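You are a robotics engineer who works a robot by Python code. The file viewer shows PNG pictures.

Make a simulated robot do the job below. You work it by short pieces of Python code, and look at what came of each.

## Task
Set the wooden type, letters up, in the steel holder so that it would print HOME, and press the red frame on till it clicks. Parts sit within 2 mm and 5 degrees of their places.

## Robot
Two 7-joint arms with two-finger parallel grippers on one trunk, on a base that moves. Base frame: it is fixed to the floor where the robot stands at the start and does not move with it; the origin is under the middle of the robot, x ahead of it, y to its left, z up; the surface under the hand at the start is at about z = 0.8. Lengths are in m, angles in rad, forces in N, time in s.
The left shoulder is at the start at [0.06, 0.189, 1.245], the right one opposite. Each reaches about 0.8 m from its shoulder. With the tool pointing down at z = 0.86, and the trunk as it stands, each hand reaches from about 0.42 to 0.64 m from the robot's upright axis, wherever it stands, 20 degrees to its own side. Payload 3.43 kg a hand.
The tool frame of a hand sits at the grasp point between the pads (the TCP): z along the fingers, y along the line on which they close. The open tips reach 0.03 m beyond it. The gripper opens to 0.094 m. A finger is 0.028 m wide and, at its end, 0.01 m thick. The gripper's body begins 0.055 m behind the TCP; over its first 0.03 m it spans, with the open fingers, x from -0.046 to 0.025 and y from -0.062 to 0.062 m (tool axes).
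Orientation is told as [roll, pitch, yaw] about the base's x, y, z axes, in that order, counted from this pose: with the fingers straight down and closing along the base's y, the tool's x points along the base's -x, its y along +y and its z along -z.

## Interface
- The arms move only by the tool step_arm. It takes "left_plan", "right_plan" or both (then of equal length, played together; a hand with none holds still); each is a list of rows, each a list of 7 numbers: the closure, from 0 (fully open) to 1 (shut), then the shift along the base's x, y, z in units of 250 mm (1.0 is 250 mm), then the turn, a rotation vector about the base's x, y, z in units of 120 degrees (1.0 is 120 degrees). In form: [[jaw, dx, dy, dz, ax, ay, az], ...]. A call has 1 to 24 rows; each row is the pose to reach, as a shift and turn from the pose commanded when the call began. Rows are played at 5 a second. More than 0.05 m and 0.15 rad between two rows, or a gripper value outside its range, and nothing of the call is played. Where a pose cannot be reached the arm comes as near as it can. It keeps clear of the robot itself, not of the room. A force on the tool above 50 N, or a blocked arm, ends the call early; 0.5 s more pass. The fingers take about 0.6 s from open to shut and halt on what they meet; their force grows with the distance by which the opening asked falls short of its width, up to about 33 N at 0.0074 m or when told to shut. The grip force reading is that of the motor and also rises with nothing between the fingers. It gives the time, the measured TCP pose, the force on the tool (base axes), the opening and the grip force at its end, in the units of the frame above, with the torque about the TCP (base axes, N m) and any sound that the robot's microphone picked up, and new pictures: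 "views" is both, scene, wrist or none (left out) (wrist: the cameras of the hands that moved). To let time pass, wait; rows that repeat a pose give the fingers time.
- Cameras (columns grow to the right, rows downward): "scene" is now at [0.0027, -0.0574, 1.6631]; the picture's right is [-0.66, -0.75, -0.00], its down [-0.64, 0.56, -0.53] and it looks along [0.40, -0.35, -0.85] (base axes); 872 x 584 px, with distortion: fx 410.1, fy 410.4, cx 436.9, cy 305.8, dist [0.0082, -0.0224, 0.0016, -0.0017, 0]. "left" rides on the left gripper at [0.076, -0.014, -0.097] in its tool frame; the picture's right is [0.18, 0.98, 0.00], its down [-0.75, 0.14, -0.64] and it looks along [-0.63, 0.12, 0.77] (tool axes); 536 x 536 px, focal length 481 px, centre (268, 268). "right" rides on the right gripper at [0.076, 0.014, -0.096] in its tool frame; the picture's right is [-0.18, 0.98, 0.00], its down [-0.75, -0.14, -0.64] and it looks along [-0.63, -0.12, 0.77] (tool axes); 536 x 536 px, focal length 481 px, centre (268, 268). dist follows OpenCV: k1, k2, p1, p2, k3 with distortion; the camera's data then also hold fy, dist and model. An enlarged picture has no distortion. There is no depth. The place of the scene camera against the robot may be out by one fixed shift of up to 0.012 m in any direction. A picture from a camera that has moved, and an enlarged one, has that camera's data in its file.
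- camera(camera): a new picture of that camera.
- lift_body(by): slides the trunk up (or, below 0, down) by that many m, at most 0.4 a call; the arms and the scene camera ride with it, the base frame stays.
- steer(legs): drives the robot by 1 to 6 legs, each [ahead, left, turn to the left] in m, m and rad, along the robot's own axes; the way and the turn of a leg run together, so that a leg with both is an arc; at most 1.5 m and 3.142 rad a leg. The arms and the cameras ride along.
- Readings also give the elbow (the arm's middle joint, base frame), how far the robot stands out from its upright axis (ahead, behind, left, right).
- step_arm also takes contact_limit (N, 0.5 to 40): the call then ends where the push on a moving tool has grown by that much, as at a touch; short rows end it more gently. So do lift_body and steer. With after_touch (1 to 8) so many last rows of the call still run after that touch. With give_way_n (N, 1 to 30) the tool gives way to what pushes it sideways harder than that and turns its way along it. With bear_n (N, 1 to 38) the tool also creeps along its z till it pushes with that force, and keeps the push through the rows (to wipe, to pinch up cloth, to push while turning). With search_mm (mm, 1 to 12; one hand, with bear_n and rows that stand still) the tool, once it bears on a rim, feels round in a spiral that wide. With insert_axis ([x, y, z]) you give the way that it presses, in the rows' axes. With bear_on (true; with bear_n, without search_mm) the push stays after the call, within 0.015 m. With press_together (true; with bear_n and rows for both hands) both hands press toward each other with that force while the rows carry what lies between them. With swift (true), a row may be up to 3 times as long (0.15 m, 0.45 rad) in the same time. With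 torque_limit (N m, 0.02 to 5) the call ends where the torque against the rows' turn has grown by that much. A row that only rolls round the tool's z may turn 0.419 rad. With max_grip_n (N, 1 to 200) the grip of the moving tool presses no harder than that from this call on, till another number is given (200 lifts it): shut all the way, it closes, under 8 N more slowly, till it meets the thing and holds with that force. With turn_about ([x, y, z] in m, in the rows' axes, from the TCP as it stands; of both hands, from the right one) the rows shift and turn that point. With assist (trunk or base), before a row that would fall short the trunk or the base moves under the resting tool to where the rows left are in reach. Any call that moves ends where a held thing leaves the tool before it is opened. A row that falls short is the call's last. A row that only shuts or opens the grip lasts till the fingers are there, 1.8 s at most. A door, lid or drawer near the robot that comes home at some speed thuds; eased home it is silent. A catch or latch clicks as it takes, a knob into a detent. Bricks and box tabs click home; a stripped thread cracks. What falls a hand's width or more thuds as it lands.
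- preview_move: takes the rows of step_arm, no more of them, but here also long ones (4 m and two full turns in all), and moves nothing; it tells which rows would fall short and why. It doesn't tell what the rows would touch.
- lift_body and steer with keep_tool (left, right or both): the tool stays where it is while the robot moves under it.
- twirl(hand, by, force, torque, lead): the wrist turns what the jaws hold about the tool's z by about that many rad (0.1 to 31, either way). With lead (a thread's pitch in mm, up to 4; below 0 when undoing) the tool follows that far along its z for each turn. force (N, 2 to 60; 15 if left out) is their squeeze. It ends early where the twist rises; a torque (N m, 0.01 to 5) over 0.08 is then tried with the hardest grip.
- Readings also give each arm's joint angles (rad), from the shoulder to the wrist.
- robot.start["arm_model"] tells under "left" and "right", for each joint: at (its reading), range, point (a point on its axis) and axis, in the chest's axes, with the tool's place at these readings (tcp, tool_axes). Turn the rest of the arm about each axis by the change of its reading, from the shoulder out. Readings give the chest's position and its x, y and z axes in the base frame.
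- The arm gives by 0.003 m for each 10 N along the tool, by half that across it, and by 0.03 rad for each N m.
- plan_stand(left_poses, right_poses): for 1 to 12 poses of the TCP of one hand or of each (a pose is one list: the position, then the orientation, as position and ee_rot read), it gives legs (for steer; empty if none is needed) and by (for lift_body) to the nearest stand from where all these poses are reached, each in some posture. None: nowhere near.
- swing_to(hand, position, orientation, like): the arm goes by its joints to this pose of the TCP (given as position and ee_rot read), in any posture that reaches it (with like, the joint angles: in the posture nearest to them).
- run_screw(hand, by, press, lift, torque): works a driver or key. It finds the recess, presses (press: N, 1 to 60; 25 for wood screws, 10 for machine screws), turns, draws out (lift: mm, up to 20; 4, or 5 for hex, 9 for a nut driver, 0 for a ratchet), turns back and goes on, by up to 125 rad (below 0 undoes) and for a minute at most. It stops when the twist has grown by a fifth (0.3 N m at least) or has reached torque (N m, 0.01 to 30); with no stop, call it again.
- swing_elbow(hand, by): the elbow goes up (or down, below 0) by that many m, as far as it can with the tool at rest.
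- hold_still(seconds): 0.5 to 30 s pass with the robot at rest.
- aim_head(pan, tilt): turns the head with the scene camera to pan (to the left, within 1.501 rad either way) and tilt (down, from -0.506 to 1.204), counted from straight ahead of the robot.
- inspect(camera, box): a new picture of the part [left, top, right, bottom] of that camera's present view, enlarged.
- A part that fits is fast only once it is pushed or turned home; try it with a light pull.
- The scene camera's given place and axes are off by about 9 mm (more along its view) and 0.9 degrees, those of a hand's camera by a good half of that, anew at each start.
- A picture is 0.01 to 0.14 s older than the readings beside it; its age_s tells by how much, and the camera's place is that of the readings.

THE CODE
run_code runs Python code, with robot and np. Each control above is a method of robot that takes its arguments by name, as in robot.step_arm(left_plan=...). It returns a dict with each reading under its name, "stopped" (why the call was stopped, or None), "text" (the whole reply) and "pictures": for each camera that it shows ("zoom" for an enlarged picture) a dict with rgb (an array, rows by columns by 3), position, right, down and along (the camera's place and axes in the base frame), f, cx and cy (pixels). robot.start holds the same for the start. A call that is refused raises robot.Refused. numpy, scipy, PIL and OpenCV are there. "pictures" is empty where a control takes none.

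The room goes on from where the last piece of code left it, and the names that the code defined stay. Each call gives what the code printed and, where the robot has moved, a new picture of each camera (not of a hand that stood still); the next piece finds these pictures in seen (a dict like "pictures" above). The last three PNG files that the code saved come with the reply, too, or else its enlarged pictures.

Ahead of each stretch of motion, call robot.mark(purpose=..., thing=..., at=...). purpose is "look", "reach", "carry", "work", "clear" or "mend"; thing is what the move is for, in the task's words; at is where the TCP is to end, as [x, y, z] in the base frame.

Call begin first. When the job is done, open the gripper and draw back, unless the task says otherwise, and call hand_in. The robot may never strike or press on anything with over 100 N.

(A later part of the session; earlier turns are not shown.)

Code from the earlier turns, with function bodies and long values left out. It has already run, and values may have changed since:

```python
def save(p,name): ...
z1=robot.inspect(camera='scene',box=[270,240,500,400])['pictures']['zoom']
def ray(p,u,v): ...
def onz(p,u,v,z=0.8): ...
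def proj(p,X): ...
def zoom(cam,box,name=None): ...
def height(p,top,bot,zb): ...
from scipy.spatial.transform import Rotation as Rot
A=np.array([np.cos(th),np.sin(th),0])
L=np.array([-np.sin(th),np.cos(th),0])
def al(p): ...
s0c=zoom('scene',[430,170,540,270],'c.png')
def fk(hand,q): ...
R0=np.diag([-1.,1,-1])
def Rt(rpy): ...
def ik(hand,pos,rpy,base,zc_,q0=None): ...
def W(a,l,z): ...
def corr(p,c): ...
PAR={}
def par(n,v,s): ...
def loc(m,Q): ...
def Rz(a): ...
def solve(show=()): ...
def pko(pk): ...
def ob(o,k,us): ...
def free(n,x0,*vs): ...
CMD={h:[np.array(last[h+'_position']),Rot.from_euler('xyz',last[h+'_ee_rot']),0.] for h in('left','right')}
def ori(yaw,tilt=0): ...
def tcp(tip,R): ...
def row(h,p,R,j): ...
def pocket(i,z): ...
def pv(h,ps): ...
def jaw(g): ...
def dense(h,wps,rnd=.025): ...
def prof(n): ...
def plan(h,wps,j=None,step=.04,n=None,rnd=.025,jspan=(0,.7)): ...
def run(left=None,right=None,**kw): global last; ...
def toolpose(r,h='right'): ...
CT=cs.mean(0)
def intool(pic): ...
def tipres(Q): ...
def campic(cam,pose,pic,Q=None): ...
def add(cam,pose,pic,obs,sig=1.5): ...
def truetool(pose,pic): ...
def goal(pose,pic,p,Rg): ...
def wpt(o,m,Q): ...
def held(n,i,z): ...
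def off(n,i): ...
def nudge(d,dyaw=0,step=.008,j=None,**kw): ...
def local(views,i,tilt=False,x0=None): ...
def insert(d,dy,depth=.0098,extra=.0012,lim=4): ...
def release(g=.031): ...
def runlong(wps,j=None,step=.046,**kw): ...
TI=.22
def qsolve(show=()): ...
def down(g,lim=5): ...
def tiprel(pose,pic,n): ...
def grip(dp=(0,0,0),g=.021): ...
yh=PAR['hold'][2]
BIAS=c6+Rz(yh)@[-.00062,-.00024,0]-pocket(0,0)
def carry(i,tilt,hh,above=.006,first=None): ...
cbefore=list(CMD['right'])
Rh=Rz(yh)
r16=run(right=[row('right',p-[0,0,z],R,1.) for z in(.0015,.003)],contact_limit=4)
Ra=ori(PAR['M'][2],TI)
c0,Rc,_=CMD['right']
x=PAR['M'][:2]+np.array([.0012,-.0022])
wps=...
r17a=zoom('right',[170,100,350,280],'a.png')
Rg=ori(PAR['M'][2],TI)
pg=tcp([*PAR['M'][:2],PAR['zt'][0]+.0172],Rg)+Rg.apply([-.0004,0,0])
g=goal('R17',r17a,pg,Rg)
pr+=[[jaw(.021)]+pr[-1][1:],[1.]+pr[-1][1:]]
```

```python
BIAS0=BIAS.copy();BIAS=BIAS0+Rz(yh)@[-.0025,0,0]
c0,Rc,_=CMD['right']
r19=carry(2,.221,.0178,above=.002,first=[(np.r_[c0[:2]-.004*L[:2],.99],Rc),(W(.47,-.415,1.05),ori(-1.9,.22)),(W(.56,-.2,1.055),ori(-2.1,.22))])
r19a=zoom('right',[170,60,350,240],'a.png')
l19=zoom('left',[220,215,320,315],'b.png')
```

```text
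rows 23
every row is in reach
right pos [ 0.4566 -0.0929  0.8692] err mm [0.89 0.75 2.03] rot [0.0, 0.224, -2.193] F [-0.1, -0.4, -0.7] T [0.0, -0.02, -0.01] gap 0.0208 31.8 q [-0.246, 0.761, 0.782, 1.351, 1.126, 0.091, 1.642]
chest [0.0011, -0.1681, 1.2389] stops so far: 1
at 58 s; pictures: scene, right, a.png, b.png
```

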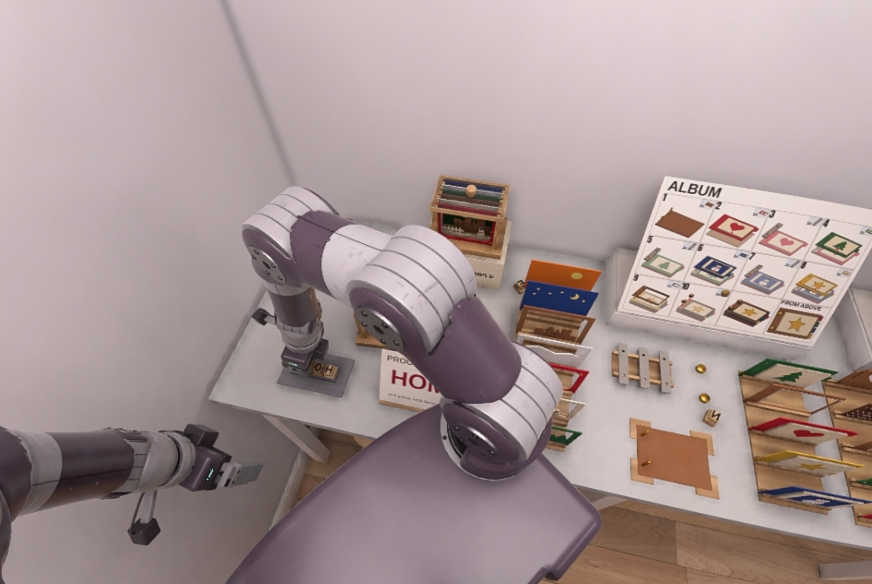

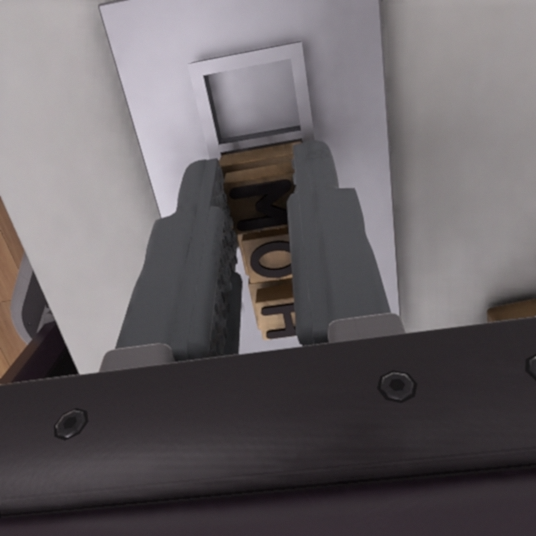

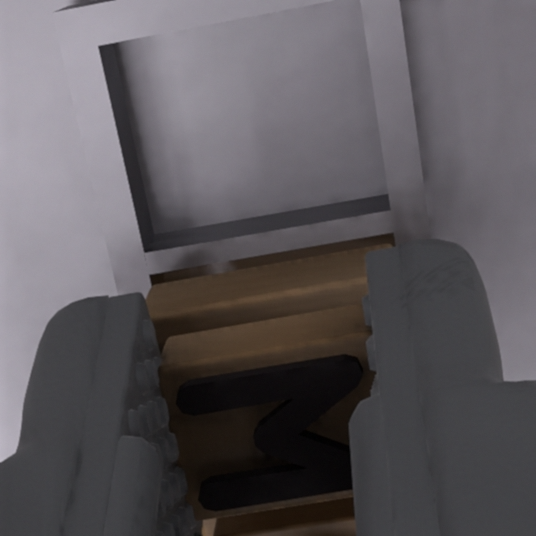

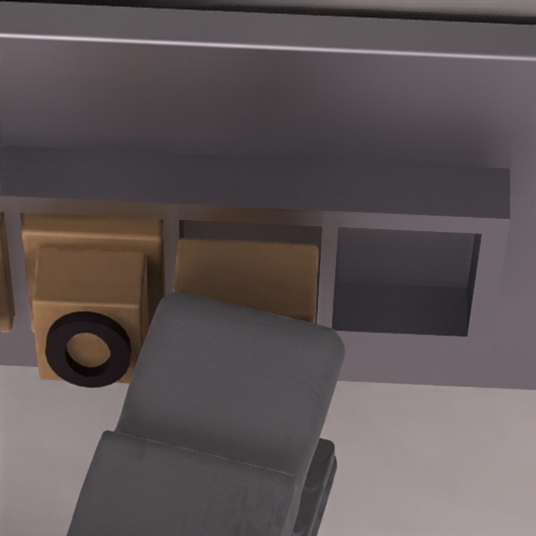

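```python
d,dy=local([('right',[(r19a,pko([[],[],[None,(149,275),(393,232)],[(143,253),(98,45),None,(390,209)]])+ob('p','b0',[None,(152,286),(391,243)])),(seen['right'],pko([[],[],[],[None,None,(290.5,59)]]))]),
 ('left',[(l19,pko([[],[],[(179,220),(322,226)],[(338,226),(482,233),(468,336),(333,330)]])+ob('p','b0',[(179,239),(318,245)]))])],2)
```

```text
offset mm [0.06 0.23 3.34] yaw 0.48 tilt [-0.    0.01] maxres 2.1
at 58 s; pictures: none, as the robot has not moved
```

```python
cbefore=list(CMD['right'])
r20=insert(np.array([0,.0001,d[2]]),.003)
r20a=zoom('right',[170,60,350,240],'a.png')
l20=zoom('left',[220,215,320,315],'b.png')
```

```text
right pos [ 0.4551 -0.0931  0.8561] err mm [0. 0. 0.] rot [0.0, 0.223, -2.202] F [0.4, 0.1, -0.9] T [0.05, -0.02, 0.02] gap 0.0208 32.5 q [-0.248, 0.784, 0.822, 1.29, 1.145, 0.089, 1.632]
chest [0.0011, -0.1681, 1.2389] stops so far: 1
stopped in row 7 (right hand): the force on the tool changed by as much as was asked; the commanded pose now lies on the row's line, as far along as the tool got
went down mm 13.100000000000001 expected 13.137022568918365
at 60 s; pictures: scene, right, a.png, b.png
```

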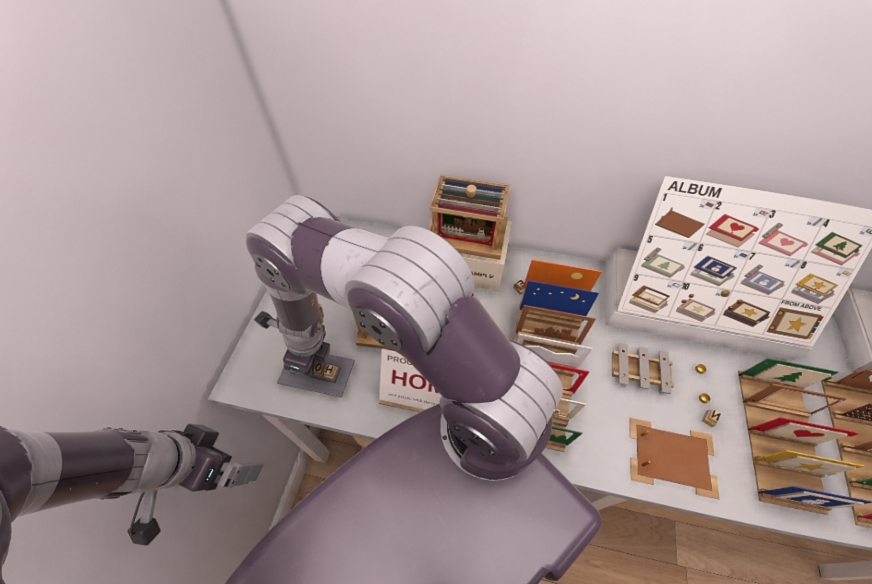

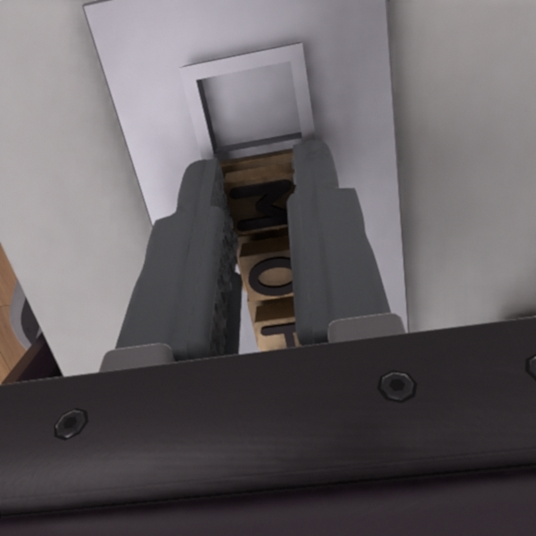

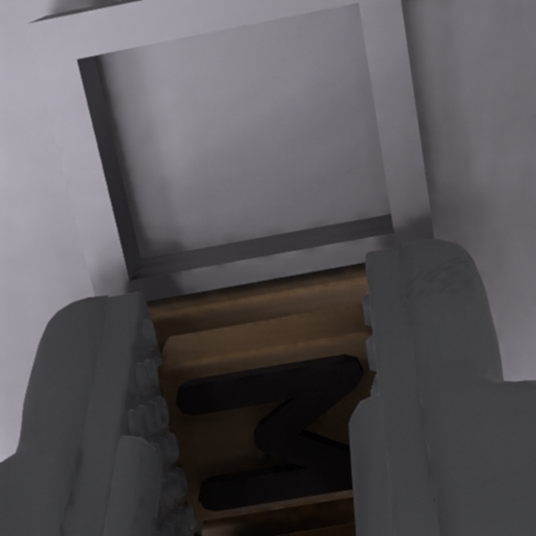

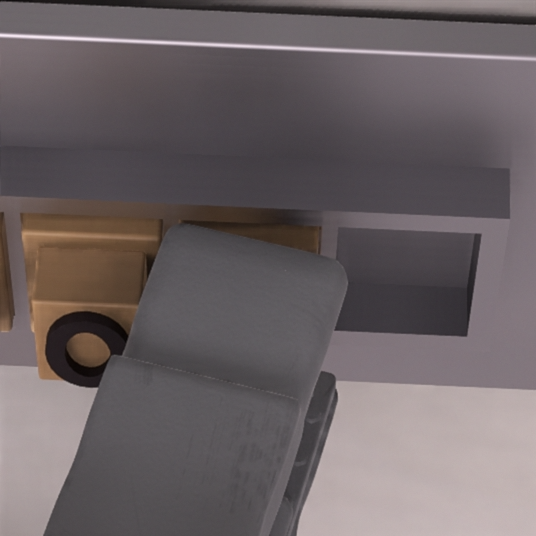

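```python
CMD['right'][0]=np.r_[cbefore[0][:2],r20['right_position'][2]-.002];CMD['right'][1]=Rot.from_euler('z',-.003)*cbefore[1]
for k in ['lidFR','pedFR','pedFR0','orangeL','orangeR','E','frame']: print(k,al(PAR[k]))
cp=campic('scene','S_0',s0c);print('rack BL',al(onz(cp,452,520,.8005)),'wall',al(onz(cp,400,220,.8005)))
o,d_=ray(cp,470,392);print('orange bottom',al(o+d_*(.681-o@A)/(d_@A)))
cp=campic('scene','S_0',z1);print('theatre',al(onz(cp,583,303,.8005)),al(onz(cp,560,268,.8125)),height(cp,(553,180),(560,268),.8125),al(onz(cp,556,137,.8125)))
OB=dict(ped=[(.733,.87),(-.187,.012),(.8,.906)],plate=[(.743,.86),(-.177,0),(.8,.921)],sample=[(.749,.86),(-.168,-.01),(.8,1.038)],knob=[(.79,.82),(-.10,-.075),(.8,1.065)],
 orange=[(.677,.686),(-.381,-.237),(.8,1.005)],rack=[(.36,.703),(-.378,-.238),(.8,.915)],blue=[(.62,.64),(-.381,-.236),(.8,.992)],brown=[(.575,.59),(-.381,-.236),(.8,.98)],snow=[(.52,.535),(-.381,-.235),(.8,.963)],red=[(.37,.49),(-.381,-.235),(.8,.945)],
 wall=[(.88,1),(-2,1),(0,2)],album=[(.68,.9),(-1,-.43),(.8,1.05)],theatre=[(.535,.635),(-.05,.10),(.8,.93)],tbase=[(.515,.635),(-.063,.115),(.8,.814)],card=[(.39,.50),(-.185,.03),(.8,.92)])
def boxpts(x,y,z,h=.004):
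    g=np.stack(np.meshgrid(*[np.linspace(a,b,int((b-a)/h)+2) for a,b in(x,y,z)],indexing='ij'),-1)
    m=np.zeros(g.shape[:3],bool);m[[0,-1]]=1;m[:,[0,-1]]=1;m[:,:,[0,-1]]=1;return g[m]
def hand(g,load=None):
    an=np.linspace(0,2*np.pi,48)
    Hh=dict(tips=boxpts((-.014,.014),(-g/2-.01,g/2+.01),(.01,.03)),fing=boxpts((-.015,.015),(-g/2-.016,g/2+.016),(-.055,.01)),body=boxpts((-.026,.026),(-.048,.048),(-.10,-.055)),side=boxpts((-.049,-.025),(-.02,.02),(-.105,-.06)),
      wrist=np.array([[r*np.cos(a),r*np.sin(a),z] for a in an for r,z in[(.039,-.10),(.039,-.115),(.039,-.13),(.04,-.145),(.042,-.16),(.046,-.18),(.048,-.205),(.048,-.24)]]),cam=boxpts((-.015,.015),(-.015,.015),(-.028,.003))@CT[1:]+CT[0])
    if load is not None: Hh['load']=load
    return Hh
def clear(rows,g,load=None):
    Hh=hand(g,load);best={};rows=np.array([[0]*7]+rows)
    rr=np.stack([np.interp(np.arange(0,len(rows)-.99,.25),np.arange(len(rows)),rows[:,k]) for k in range(7)],1)
    for i,e in enumerate(rr):
        p=CMD['right'][0]+e[1:4]*.25;Rm=(Rot.from_rotvec(e[4:]*np.radians(120))*CMD['right'][1]).as_matrix()@R0
        for hn,X in Hh.items():
            Y=X@Rm.T+p;Y=np.c_[Y@A,Y@L,Y[:,2]]
            for on,b in OB.items():
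                b=np.array(b);dd=np.linalg.norm(np.maximum(0,np.maximum(b[:,0]-Y,Y-b[:,1])),axis=1).min()
                if dd<best.get((hn,on),(9,))[0]: best[(hn,on)]=(dd,i/4)
    print([(k,round(v[0]*1e3),v[1]) for k,v in sorted(best.items(),key=lambda kv:kv[1][0])[:7]])
c0,Rc,_=CMD['right']
for t in (.12,.16,.2):
    Ra=ori(PAR['E'][2],t);x=PAR['E'][:2];Rh_=ori(PAR['E'][2],.0)
    wps=[(np.r_[c0[:2],.96],Rc),(W(.5,.08,1.02),ori(-2.1,.18)),(W(.63,-.19,1.06),ori(-1.55,.05)),(W(.745,-.245,1.055),Rh_),(tcp([*x,.95],Ra),ori(PAR['E'][2],t*.8)),(tcp([*x,.90],Ra),Ra),(tcp([*x,.817],Ra),Ra)]
    pr=plan('right',wps,step=.046,rnd=.015);print(t,len(pr));clear(pr,.031);print(robot.preview_move(right_plan=pr[:24])['text'])
```

```text
lidFR [ 0.7492 -0.1672  1.0373]
pedFR [ 0.737  -0.1868  0.9059]
pedFR0 [ 0.7319 -0.1863  0.8022]
orangeL [ 0.679  -0.2374  1.0059]
orangeR [ 0.6807 -0.379   1.0034]
E [ 0.7492 -0.2388 -1.421 ]
frame [ 0.6166 -0.1274 -0.3801]
rack BL [ 0.6963 -0.2423  0.8005] wall [ 0.8912 -0.2488  0.8005]
orange bottom [ 0.681  -0.2371  0.9062]
theatre [ 0.5158 -0.057   0.8005] [ 0.5375 -0.0438  0.8125] 0.10405998115743975 [ 0.6465 -0.0496  0.8125]
0.12 21
[(('body', 'rack'), 1, 20.5), (('body', 'ped'), 7, 21.0), (('fing', 'rack'), 15, 20.0), (('body', 'plate'), 17, 20.25), (('body', 'orange'), 18, 18.0), (('tips', 'orange'), 18, 15.25), (('tips', 'rack'), 18, 20.0)]
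every row is in reach
0.16 21
[(('body', 'rack'), 3, 20.5), (('body', 'ped'), 10, 21.0), (('fing', 'rack'), 16, 20.0), (('tips', 'orange'), 18, 15.25), (('tips', 'rack'), 18, 20.0), (('cam', 'sample'), 18, 20.0), (('body', 'plate'), 20, 20.25)]
every row is in reach
0.2 21
[(('body', 'rack'), 6, 20.5), (('body', 'ped'), 12, 21.0), (('fing', 'rack'), 16, 20.0), (('cam', 'sample'), 17, 20.0), (('tips', 'orange'), 18, 15.25), (('tips', 'rack'), 18, 20.0), (('fing', 'ped'), 22, 20.0)]
every row is in reach
at 60 s; pictures: scene
```

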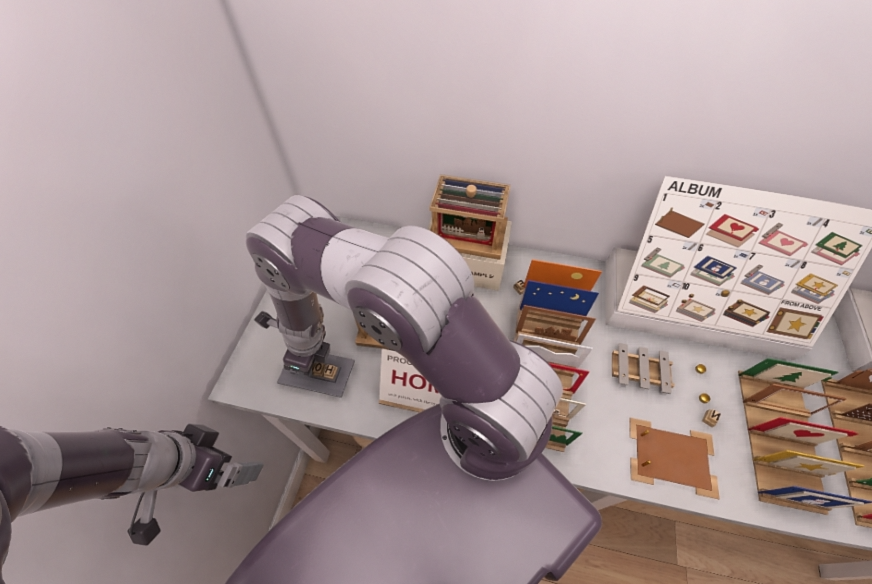

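```python
OB['rack'][0]=(.36,.698)
TE=.2;Ra=ori(PAR['E'][2],TE);x=PAR['E'][:2]+np.array([.0005,-.002])
wps=[(np.r_[c0[:2],.96],Rc),(W(.5,.08,1.02),ori(-2.1,.18)),(W(.63,-.18,1.068),ori(-1.55,.05)),(W(.748,-.248,1.062),Rh_),(tcp([*x,.95],Ra),ori(PAR['E'][2],TE*.8)),(tcp([*x,.90],Ra),Ra),(tcp([*x,.848],Ra),Ra)]
pr=plan('right',wps,step=.04,rnd=.015);print(len(pr));clear(pr,.031)
robot.mark(purpose="clear",thing="wooden type M",at=[float(v) for v in pocket(2,.96)])
release()
robot.mark(purpose="reach",thing="wooden type E",at=[float(v) for v in tcp([*x,.818],Ra)])
r21=runlong(wps,step=.04,rnd=.015)
r21a=zoom('right',[170,100,350,280],'a.png')
s21=zoom('scene',[440,170,620,310],'b.png')
l21=zoom('left',[180,185,330,335],'c.png')
```

```text
23
[(('cam', 'sample'), 17, 23.0), (('fing', 'rack'), 23, 23.0), (('fing', 'ped'), 23, 23.0), (('body', 'orange'), 24, 20.5), (('body', 'rack'), 25, 23.0), (('tips', 'rack'), 25, 23.0), (('tips', 'ped'), 26, 23.0)]
right pos [ 0.4546 -0.0931  0.8564] err mm [-1.11  0.55  2.3 ] rot [0.0, 0.223, -2.202] F [0.9, 0.5, -0.2] T [0.01, 0.0, -0.01] gap 0.0309 0.0 q [-0.248, 0.784, 0.819, 1.293, 1.145, 0.089, 1.632]
chest [0.001, -0.1682, 1.2389] stops so far: 1
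rows 23
every row is in reach
right pos [ 0.4704 -0.6382  0.879 ] err mm [-1.16 -0.01  1.6 ] rot [-0.005, 0.204, -1.415] F [0.2, 1.1, -0.3] T [0.0, -0.01, 0.0] gap 0.0309 0.0 q [1.089, 1.29, 0.087, 1.134, 0.168, 0.803, 0.518]
chest [0.0026, -0.1701, 1.2376] stops so far: 1
at 66 s; pictures: scene, right, a.png, b.png, c.png
```

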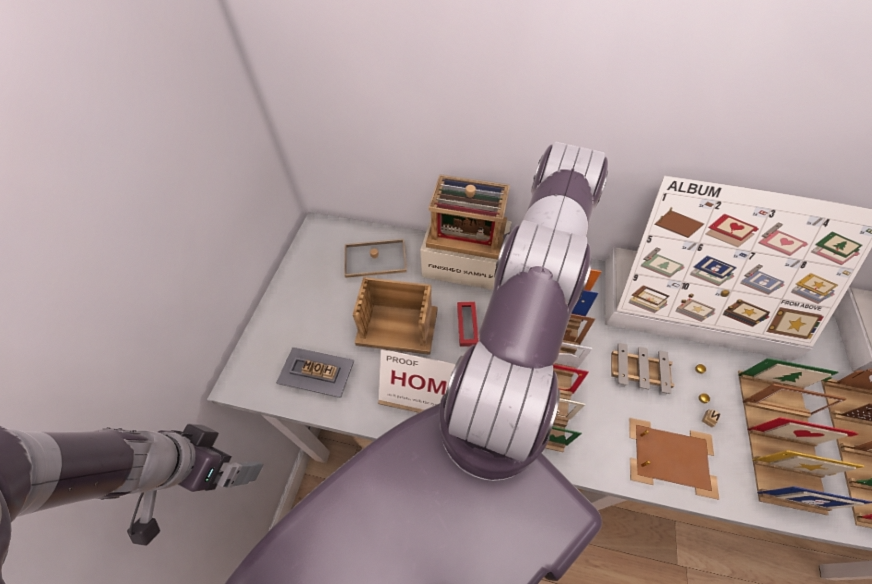

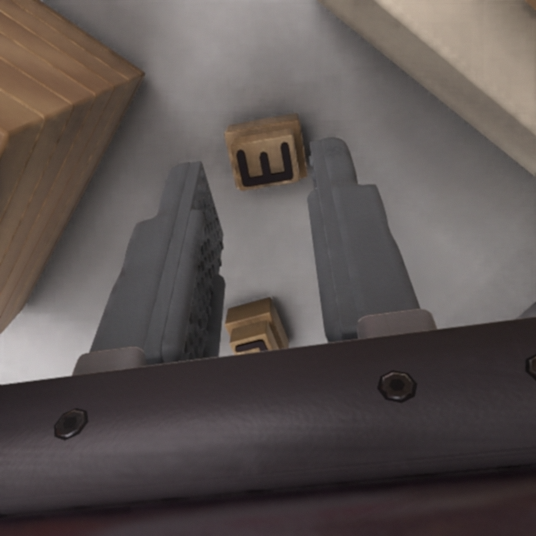

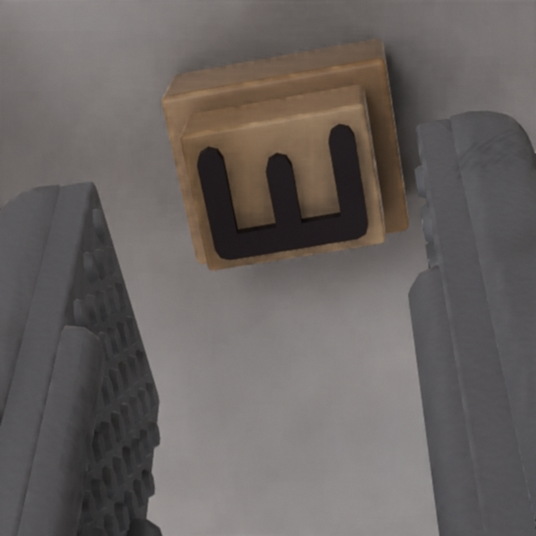

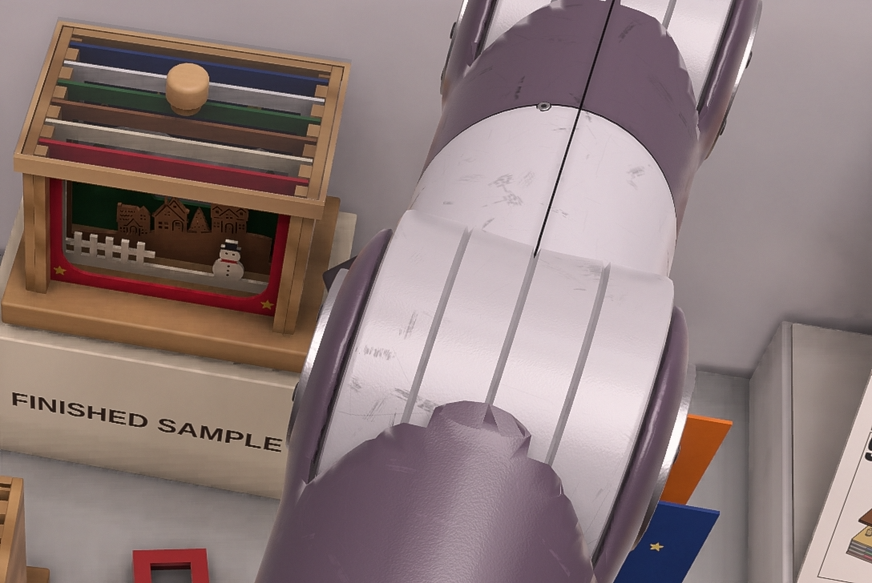

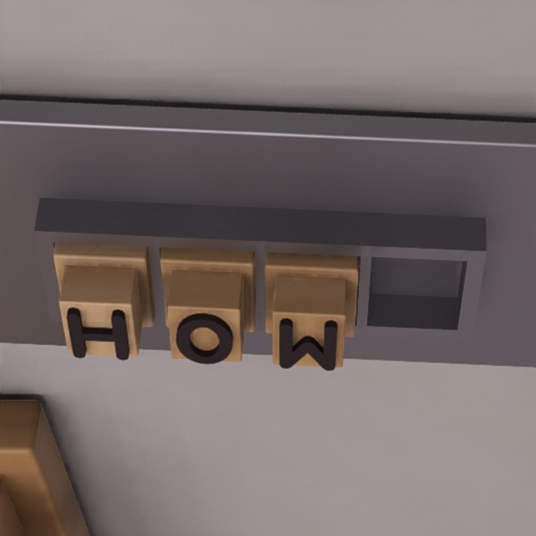

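```python
P21=dict(seen)
add('right','R21',r21a,ob('E','t1',[(209,271),(180,138),(364,103),(385,242)])+ob('E','b1',[(197,262),(162,99),(386,58),(409,230)])+ob('E','b0',[None,(177,75),(382,38)]),1.5)
qsolve(['right','zt','E']);tiprel('R21',r21a,'E')
cp=campic('right','R21',P21['right']);print('rack corner',al(onz(cp,144,74,PAR['zt'][0])),height(cp,(8,135),(144,74),PAR['zt'][0]),'ped',al(onz(cp,420,85,PAR['zt'][0])),al(PAR['E']))
Rg=ori(PAR['E'][2],TE);pg=tcp([*PAR['E'][:2],PAR['zt'][0]+.0168],Rg)+Rg.apply([.0002,0,0]);g=goal('R21',r21a,pg,Rg)
pr=plan('right',[(g[0]+[0,0,.014],g[1]),g],step=.008,rnd=.003);clear(pr,.031);print(robot.preview_move(right_plan=pr)['text'])
```

```text
.8), ('R5', 2.5), ('L5', 1.2), ('R8', 1.9), ('R8', 1.1), ('R9', 4.1), ('R9', 0.5), ('R17', 2.9), ('R21', 2.7)]
right [-0.0001  0.0025 -0.0027  0.0019  0.0047  0.0022] +- [0.0004 0.0006 0.0008 0.0028 0.0023 0.0015]
zt [0.8005] +- [0.0009]
E [ 0.47   -0.6302 -1.4177] +- [0.0006 0.0007 0.0043]

tip rel E [ 1.75  0.11 48.99] [-0.0045  0.2037  0.0034]
rack corner [ 0.6952 -0.2429  0.8005] 0.0999340542792343 ped [ 0.7827 -0.1875  0.8005] [ 0.749  -0.2388 -1.4177]
[(('body', 'rack'), 11, 6.0), (('body', 'ped'), 13, 6.0), (('cam', 'sample'), 17, 0.0), (('fing', 'rack'), 21, 6.0), (('fing', 'ped'), 23, 6.0), (('body', 'orange'), 23, 6.0), (('body', 'plate'), 23, 6.0)]
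every row is in reach
at 66 s; pictures: scene
```

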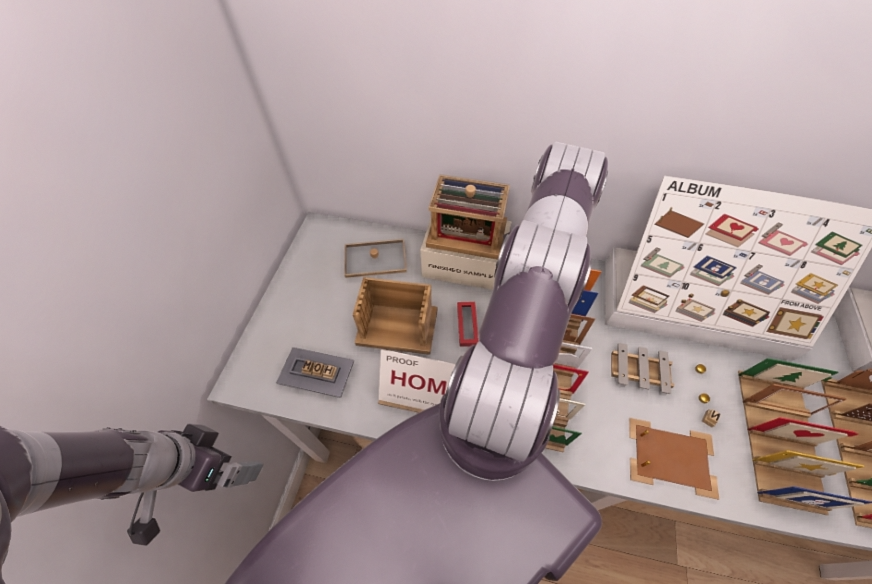

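```python
r22=run(right=pr,contact_limit=5)
assert not r22['stopped']
r22a=zoom('right',[170,100,350,280],'a.png')
r23=run(right=[row('right',*CMD['right'][:2],jaw(.021)),row('right',*CMD['right'][:2],1.)])
r23a=zoom('right',[170,100,350,280],'b.png')
```

```text
right pos [ 0.47   -0.6366  0.8472] err mm [-1.04 -0.01  2.01] rot [0.003, 0.2, -1.422] F [-0.3, -1.6, 0.1] T [0.04, 0.0, 0.03] gap 0.0309 0.1 q [1.089, 1.367, 0.094, 1.079, 0.18, 0.766, 0.513]
chest [0.0025, -0.1701, 1.2376] stops so far: 1
right pos [ 0.4707 -0.6378  0.8472] err mm [-0.34 -1.21  2.01] rot [0.0, 0.203, -1.423] F [0.3, 0.1, -0.1] T [-0.02, 0.02, 0.0] gap 0.0209 32.3 q [1.089, 1.374, 0.091, 1.068, 0.176, 0.775, 0.517]
chest [0.0026, -0.1701, 1.2376] stops so far: 1
at 69 s; pictures: scene, right, a.png, b.png
```

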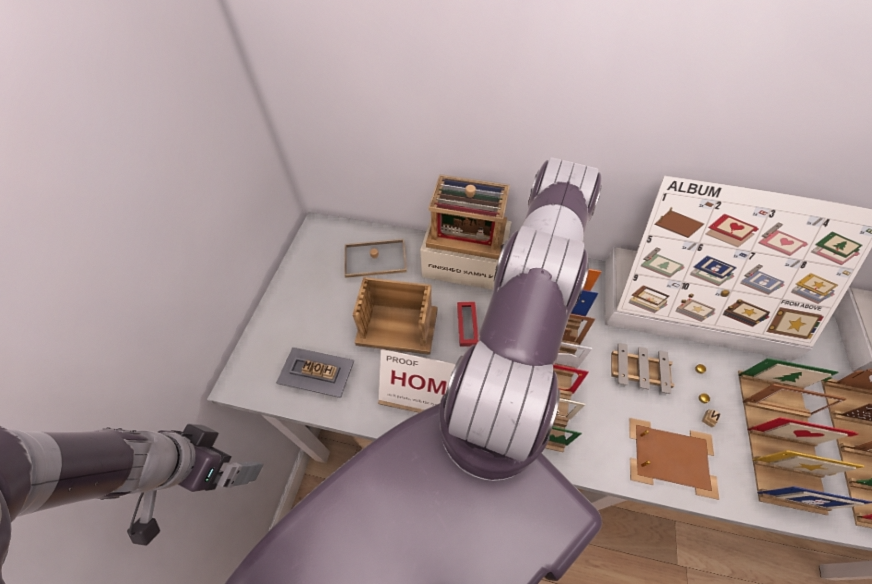

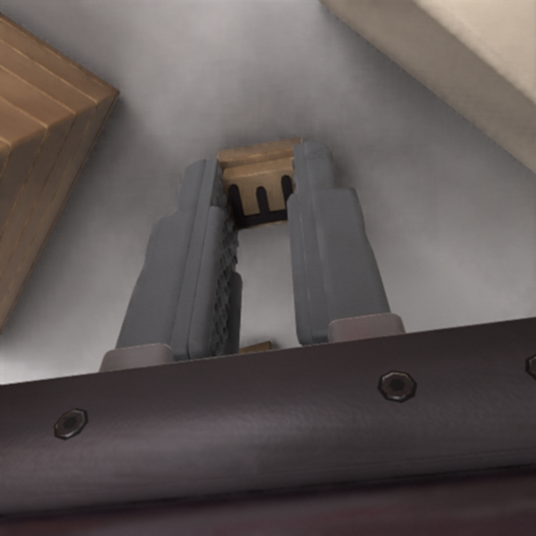

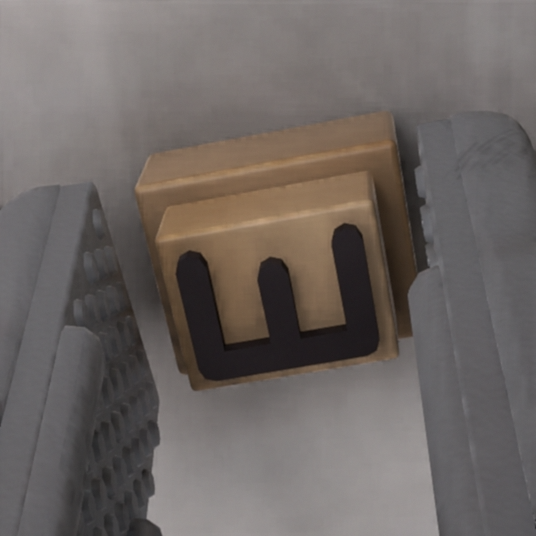

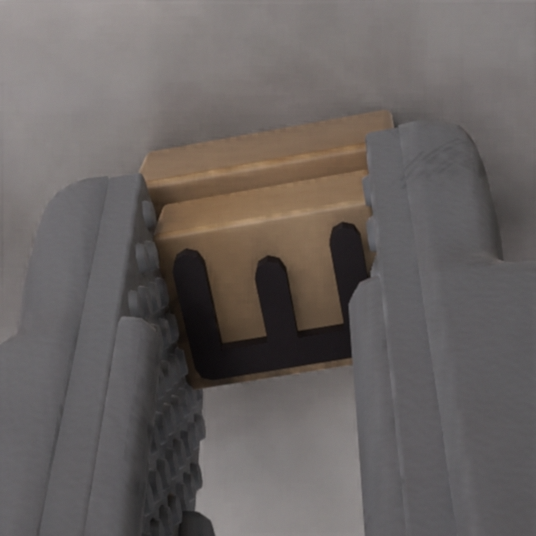

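```python
BIAS=BIAS0+Rz(yh)@[-.0013,0,0]
c0,Rc,_=CMD['right'];Rb=ori(yh,.202);end=tcp(pocket(3,.0176+.002)+BIAS,Rb)
wps=[(np.r_[c0[:2],.93],Rc),(np.r_[c0[:2],.99],ori(PAR['E'][2],.15)),(W(.748,-.248,1.08),Rh_),(W(.63,-.18,1.085),ori(-1.55,.05)),(W(.48,.11,1.03),ori(-2.12,.19)),(np.r_[end[:2],.96],Rb),(end,Rb)]
pr=plan('right',wps,step=.043,rnd=.015);print(len(pr));clear(pr,.021,boxpts((-.016,.016),(-.014,.014),(.03,.05)))
robot.mark(purpose="carry",thing="wooden type E",at=[float(v) for v in end-[0,0,.013]])
r24=runlong(wps,step=.043,rnd=.015)
r24a=zoom('right',[170,60,350,240],'a.png')
l24=zoom('left',[240,215,340,315],'b.png')
```

```text
23
[(('body', 'rack'), 11, 0.0), (('body', 'ped'), 13, 0.0), (('cam', 'sample'), 18, 0.0), (('body', 'orange'), 22, 3.25), (('body', 'plate'), 23, 0.0), (('fing', 'rack'), 25, 0.0), (('fing', 'ped'), 26, 0.0)]
rows 23
every row is in reach
right pos [ 0.4689 -0.0728  0.8686] err mm [-1.08  1.06  1.51] rot [-0.002, 0.206, -2.192] F [0.4, -0.1, -0.2] T [-0.01, 0.0, 0.02] gap 0.0209 31.8 q [-0.272, 0.949, 0.468, 1.459, 0.782, 0.105, 2.011]
chest [0.001, -0.1668, 1.2402] stops so far: 1
at 75 s; pictures: scene, right, a.png, b.png
```

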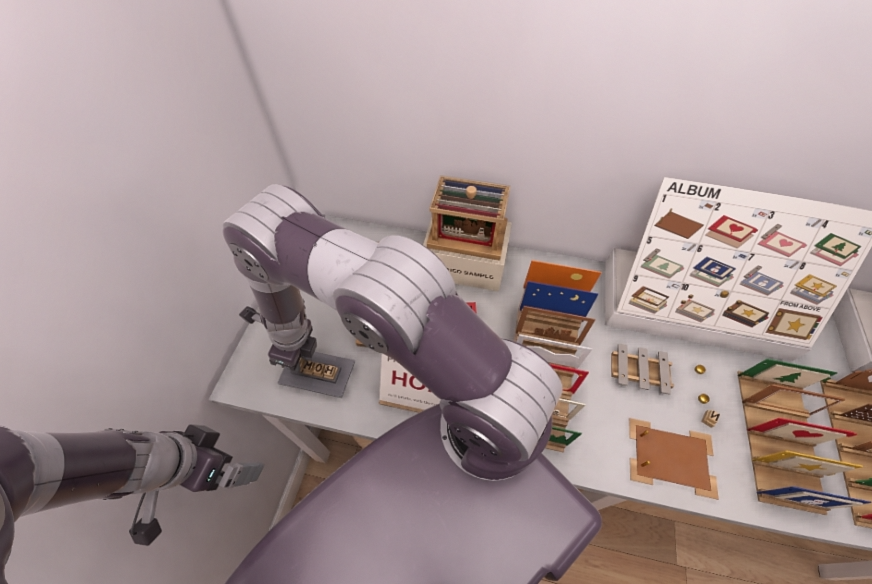

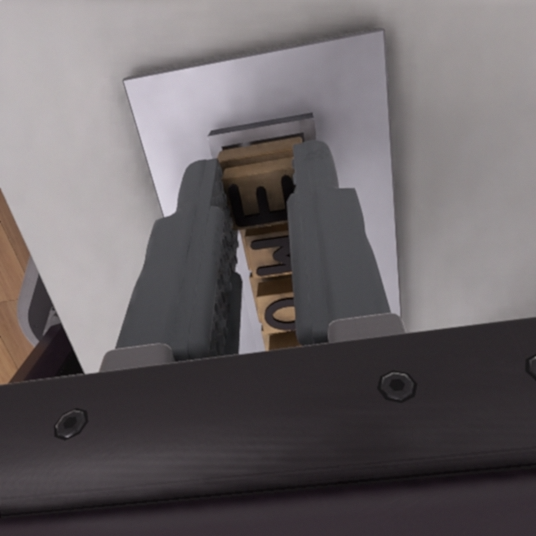

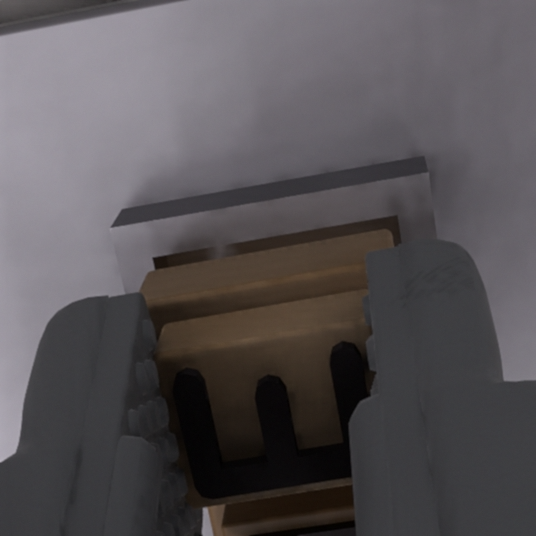

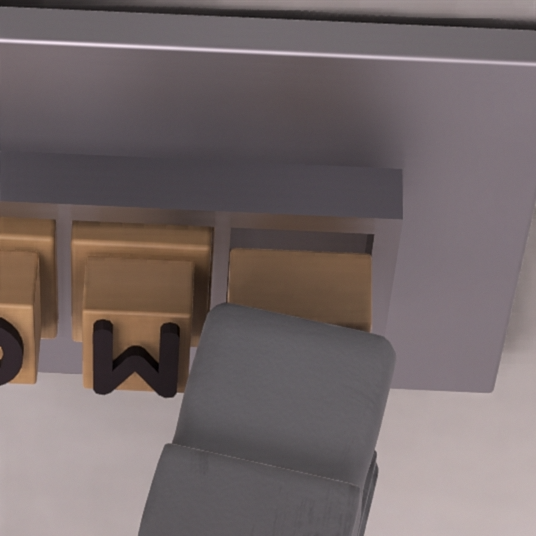

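```python
d,dy=local([('right',[(r24a,pko([[],[],[],[None,(152,258),(398,215)]])+ob('hold','ot',[None,(110,228),(429,172)])+ob('hold','ob',[None,(123,209),(425,156)])+ob('p','b0',[None,(148,272),(391,229)]))]),
 ('left',[(l24,pko([[],[],[None,(214,227)],[(230,227),(374,234)]])+ob('hold','ot',[None,(402,219)])+ob('hold','ob',[None,(402,169)])+ob('p','b0',[(231,248),(372,255)]))])],3)
```

```text
offset mm [-0.01 -0.52  4.21] yaw 0.25 tilt [-0.01  0.05] maxres 1.6
at 75 s; pictures: none, as the robot has not moved
```

```python
p,R,_=CMD['right']
r25=run(right=[row('right',p+Rh@[0,.0004,-z],R,1.) for z in(.0012,.0022,.0028)])
r25a=zoom('right',[170,60,350,240],'a.png')
l25=zoom('left',[240,215,340,315],'b.png')
```

```text
right pos [ 0.4693 -0.0717  0.8667] err mm [-1.01  2.39  2.41] rot [-0.002, 0.206, -2.192] F [0.3, -0.7, -0.1] T [0.0, 0.03, -0.01] gap 0.0209 32.4 q [-0.272, 0.955, 0.476, 1.447, 0.787, 0.103, 2.005]
chest [0.001, -0.1668, 1.2402] stops so far: 1
at 75 s; pictures: scene, a.png, b.png
```

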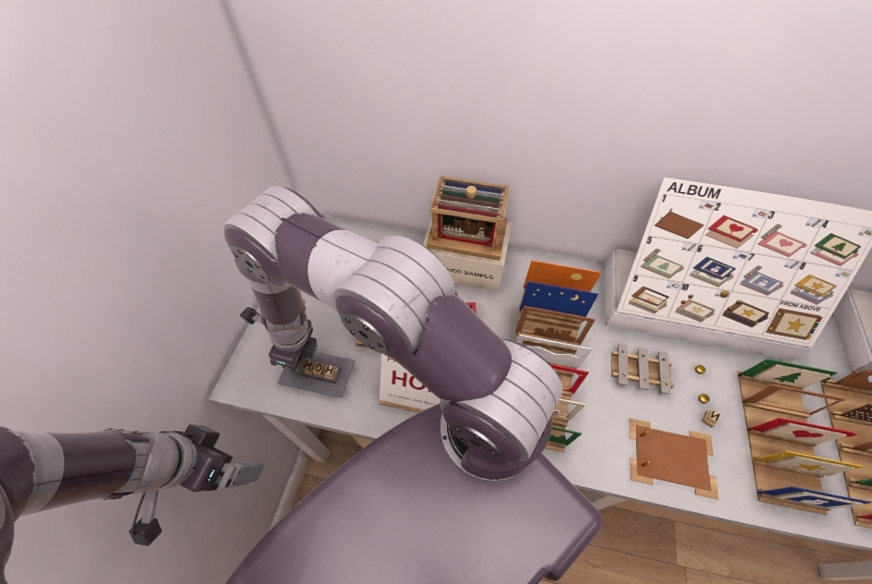

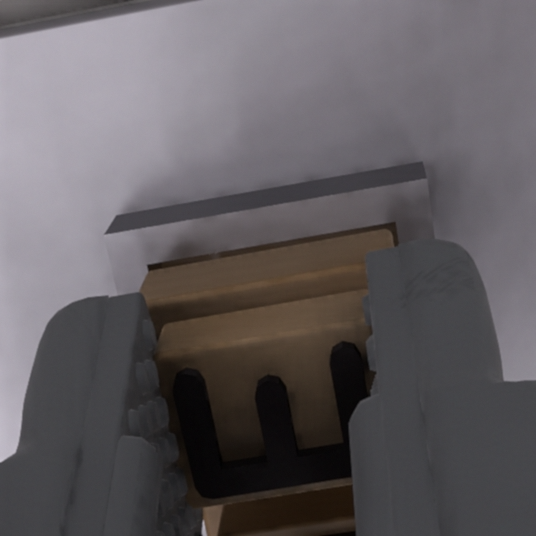

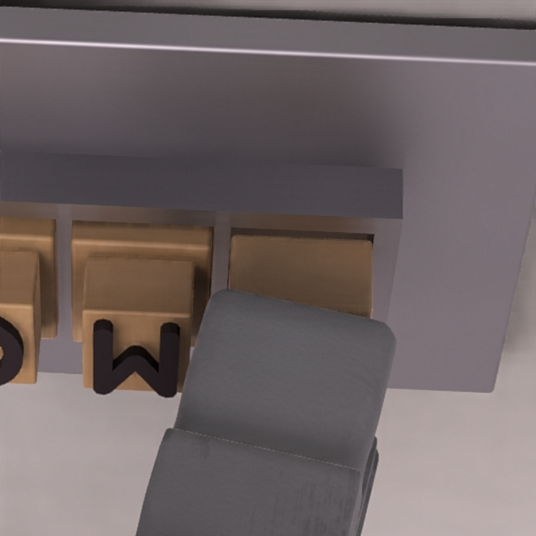

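```python
cbefore=list(CMD['right'])
r26=insert(np.array([0,0,.0016]),0)
r26a=zoom('right',[170,60,350,240],'a.png')
l26=zoom('left',[240,215,340,315],'b.png')
```

```text
right pos [ 0.4697 -0.0735  0.8547] err mm [0. 0. 0.] rot [-0.002, 0.206, -2.192] F [0.5, 0.8, -1.0] T [0.0, 0.0, -0.01] gap 0.0209 32.8 q [-0.271, 0.969, 0.515, 1.396, 0.813, 0.101, 1.979]
chest [0.001, -0.1668, 1.2402] stops so far: 1
stopped in row 7 (right hand): the force on the tool changed by as much as was asked; the commanded pose now lies on the row's line, as far along as the tool got
went down mm 12.00000000000001 expected 11.4
at 77 s; pictures: scene, right, a.png, b.png
```

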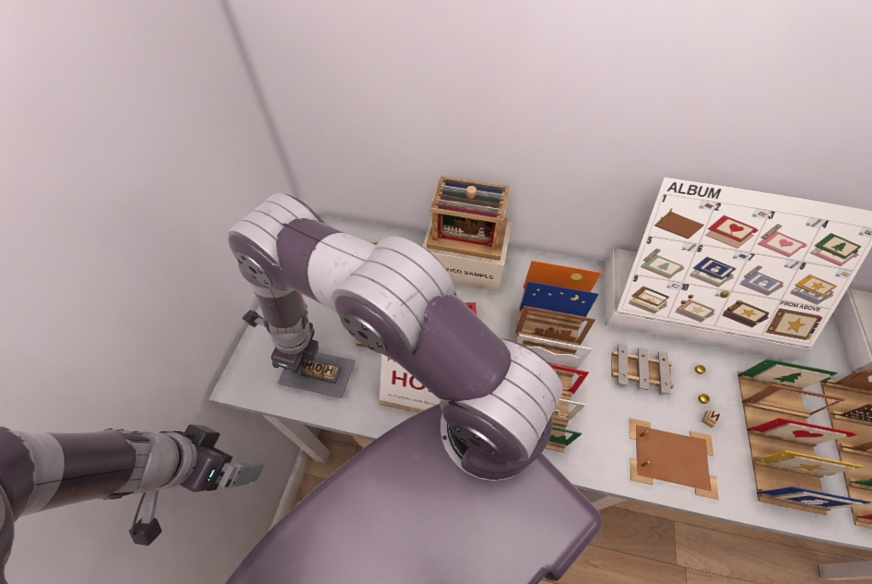

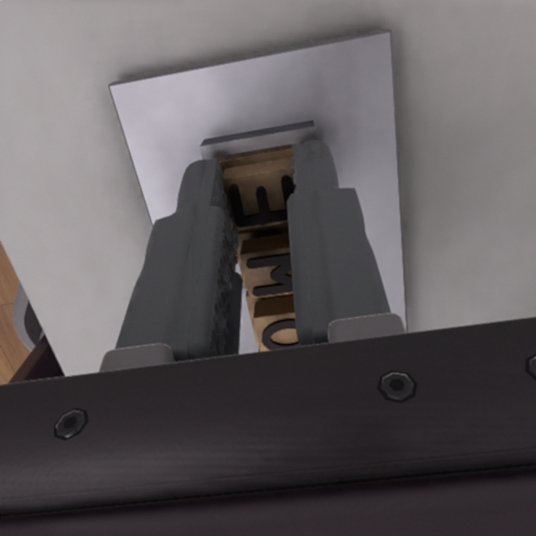

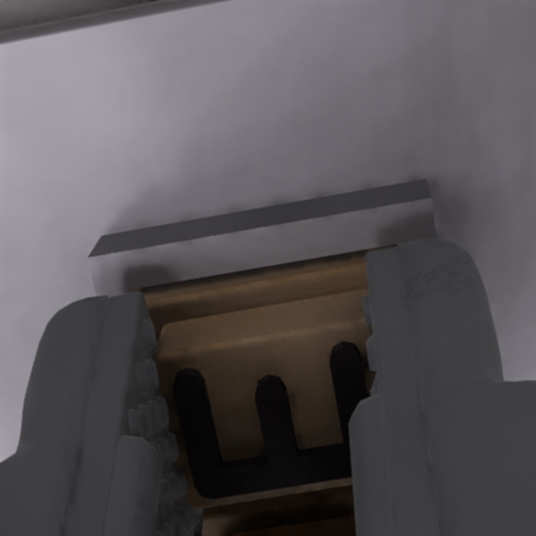

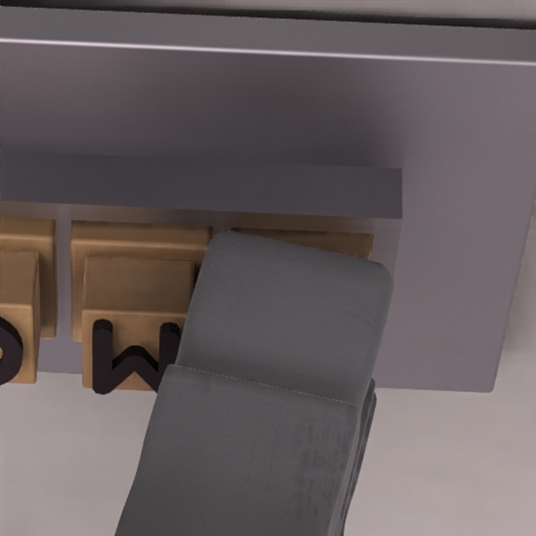

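```python
P26=dict(seen);r26b=zoom('right',[90,0,410,320])
CMD['right'][0]=np.r_[cbefore[0][:2],r26['right_position'][2]-.0015];CMD['right'][1]=cbefore[1]
c0,Rc,_=CMD['right'];Rf=ori(PAR['frame'][2]);x=PAR['frame'][:2]+np.array([.0005,-.0015])
wps=[(np.r_[c0[:2],.93],Rc),(W(.45,.15,1.0),ori(-1.95,.14)),(W(.59,-.08,1.01),ori(-.7,0)),(np.r_[x,.96],Rf),(np.r_[x,.875],Rf)]
pr=plan('right',wps,jaw(.056),step=.044,rnd=.02);print(len(pr));clear(pr,.056)
clear(plan('right',wps+[(np.r_[x,.835],Rf)],step=.044,rnd=.02),.056)
robot.mark(purpose="clear",thing="wooden type E",at=[float(v) for v in pocket(3,.93)])
release()
robot.mark(purpose="reach",thing="red frame",at=[float(x[0]),float(x[1]),.836])
r27=runlong(wps,jaw(.056),step=.044,rnd=.02,jspan=(.1,.7))
P27=robot.camera(camera='right')['pictures']['right']
r27a=zoom('right',[110,0,430,320],'a.png')
s27=zoom('scene',[272,342,362,402],'b.png')
l27=zoom('left',[155,150,355,350],'c.png')
```

```text
20
[(('body', 'theatre'), 26, 20.0), (('tips', 'theatre'), 27, 16.5), (('fing', 'theatre'), 29, 17.5), (('tips', 'tbase'), 40, 20.0), (('cam', 'card'), 50, 20.0), (('tips', 'card'), 52, 8.5), (('side', 'theatre'), 52, 20.0)]
[(('fing', 'tbase'), 22, 20.0), (('cam', 'card'), 23, 20.0), (('tips', 'tbase'), 25, 19.5), (('body', 'theatre'), 26, 18.5), (('tips', 'theatre'), 28, 15.75), (('fing', 'theatre'), 29, 16.5), (('wrist', 'theatre'), 40, 20.0)]
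right pos [ 0.47   -0.0739  0.8547] err mm [-0.31  0.19  1.5 ] rot [-0.004, 0.204, -2.192] F [0.3, 0.3, 0.6] T [0.0, 0.01, 0.01] gap 0.031 0.2 q [-0.271, 0.974, 0.504, 1.401, 0.808, 0.101, 1.984]
chest [0.001, -0.1669, 1.2402] stops so far: 1
rows 20
every row is in reach
right pos [ 0.4293 -0.4621  0.8764] err mm [1.77 1.93 1.4 ] rot [-0.003, 0.002, -0.381] F [0.2, -0.5, 0.7] T [0.01, -0.04, 0.0] gap 0.0559 0.1 q [0.728, 0.857, 0.464, 1.738, -0.024, 0.082, -0.003]
chest [0.0012, -0.169, 1.2398] stops so far: 1
at 82 s; pictures: scene, right, a.png, b.png, c.png
```

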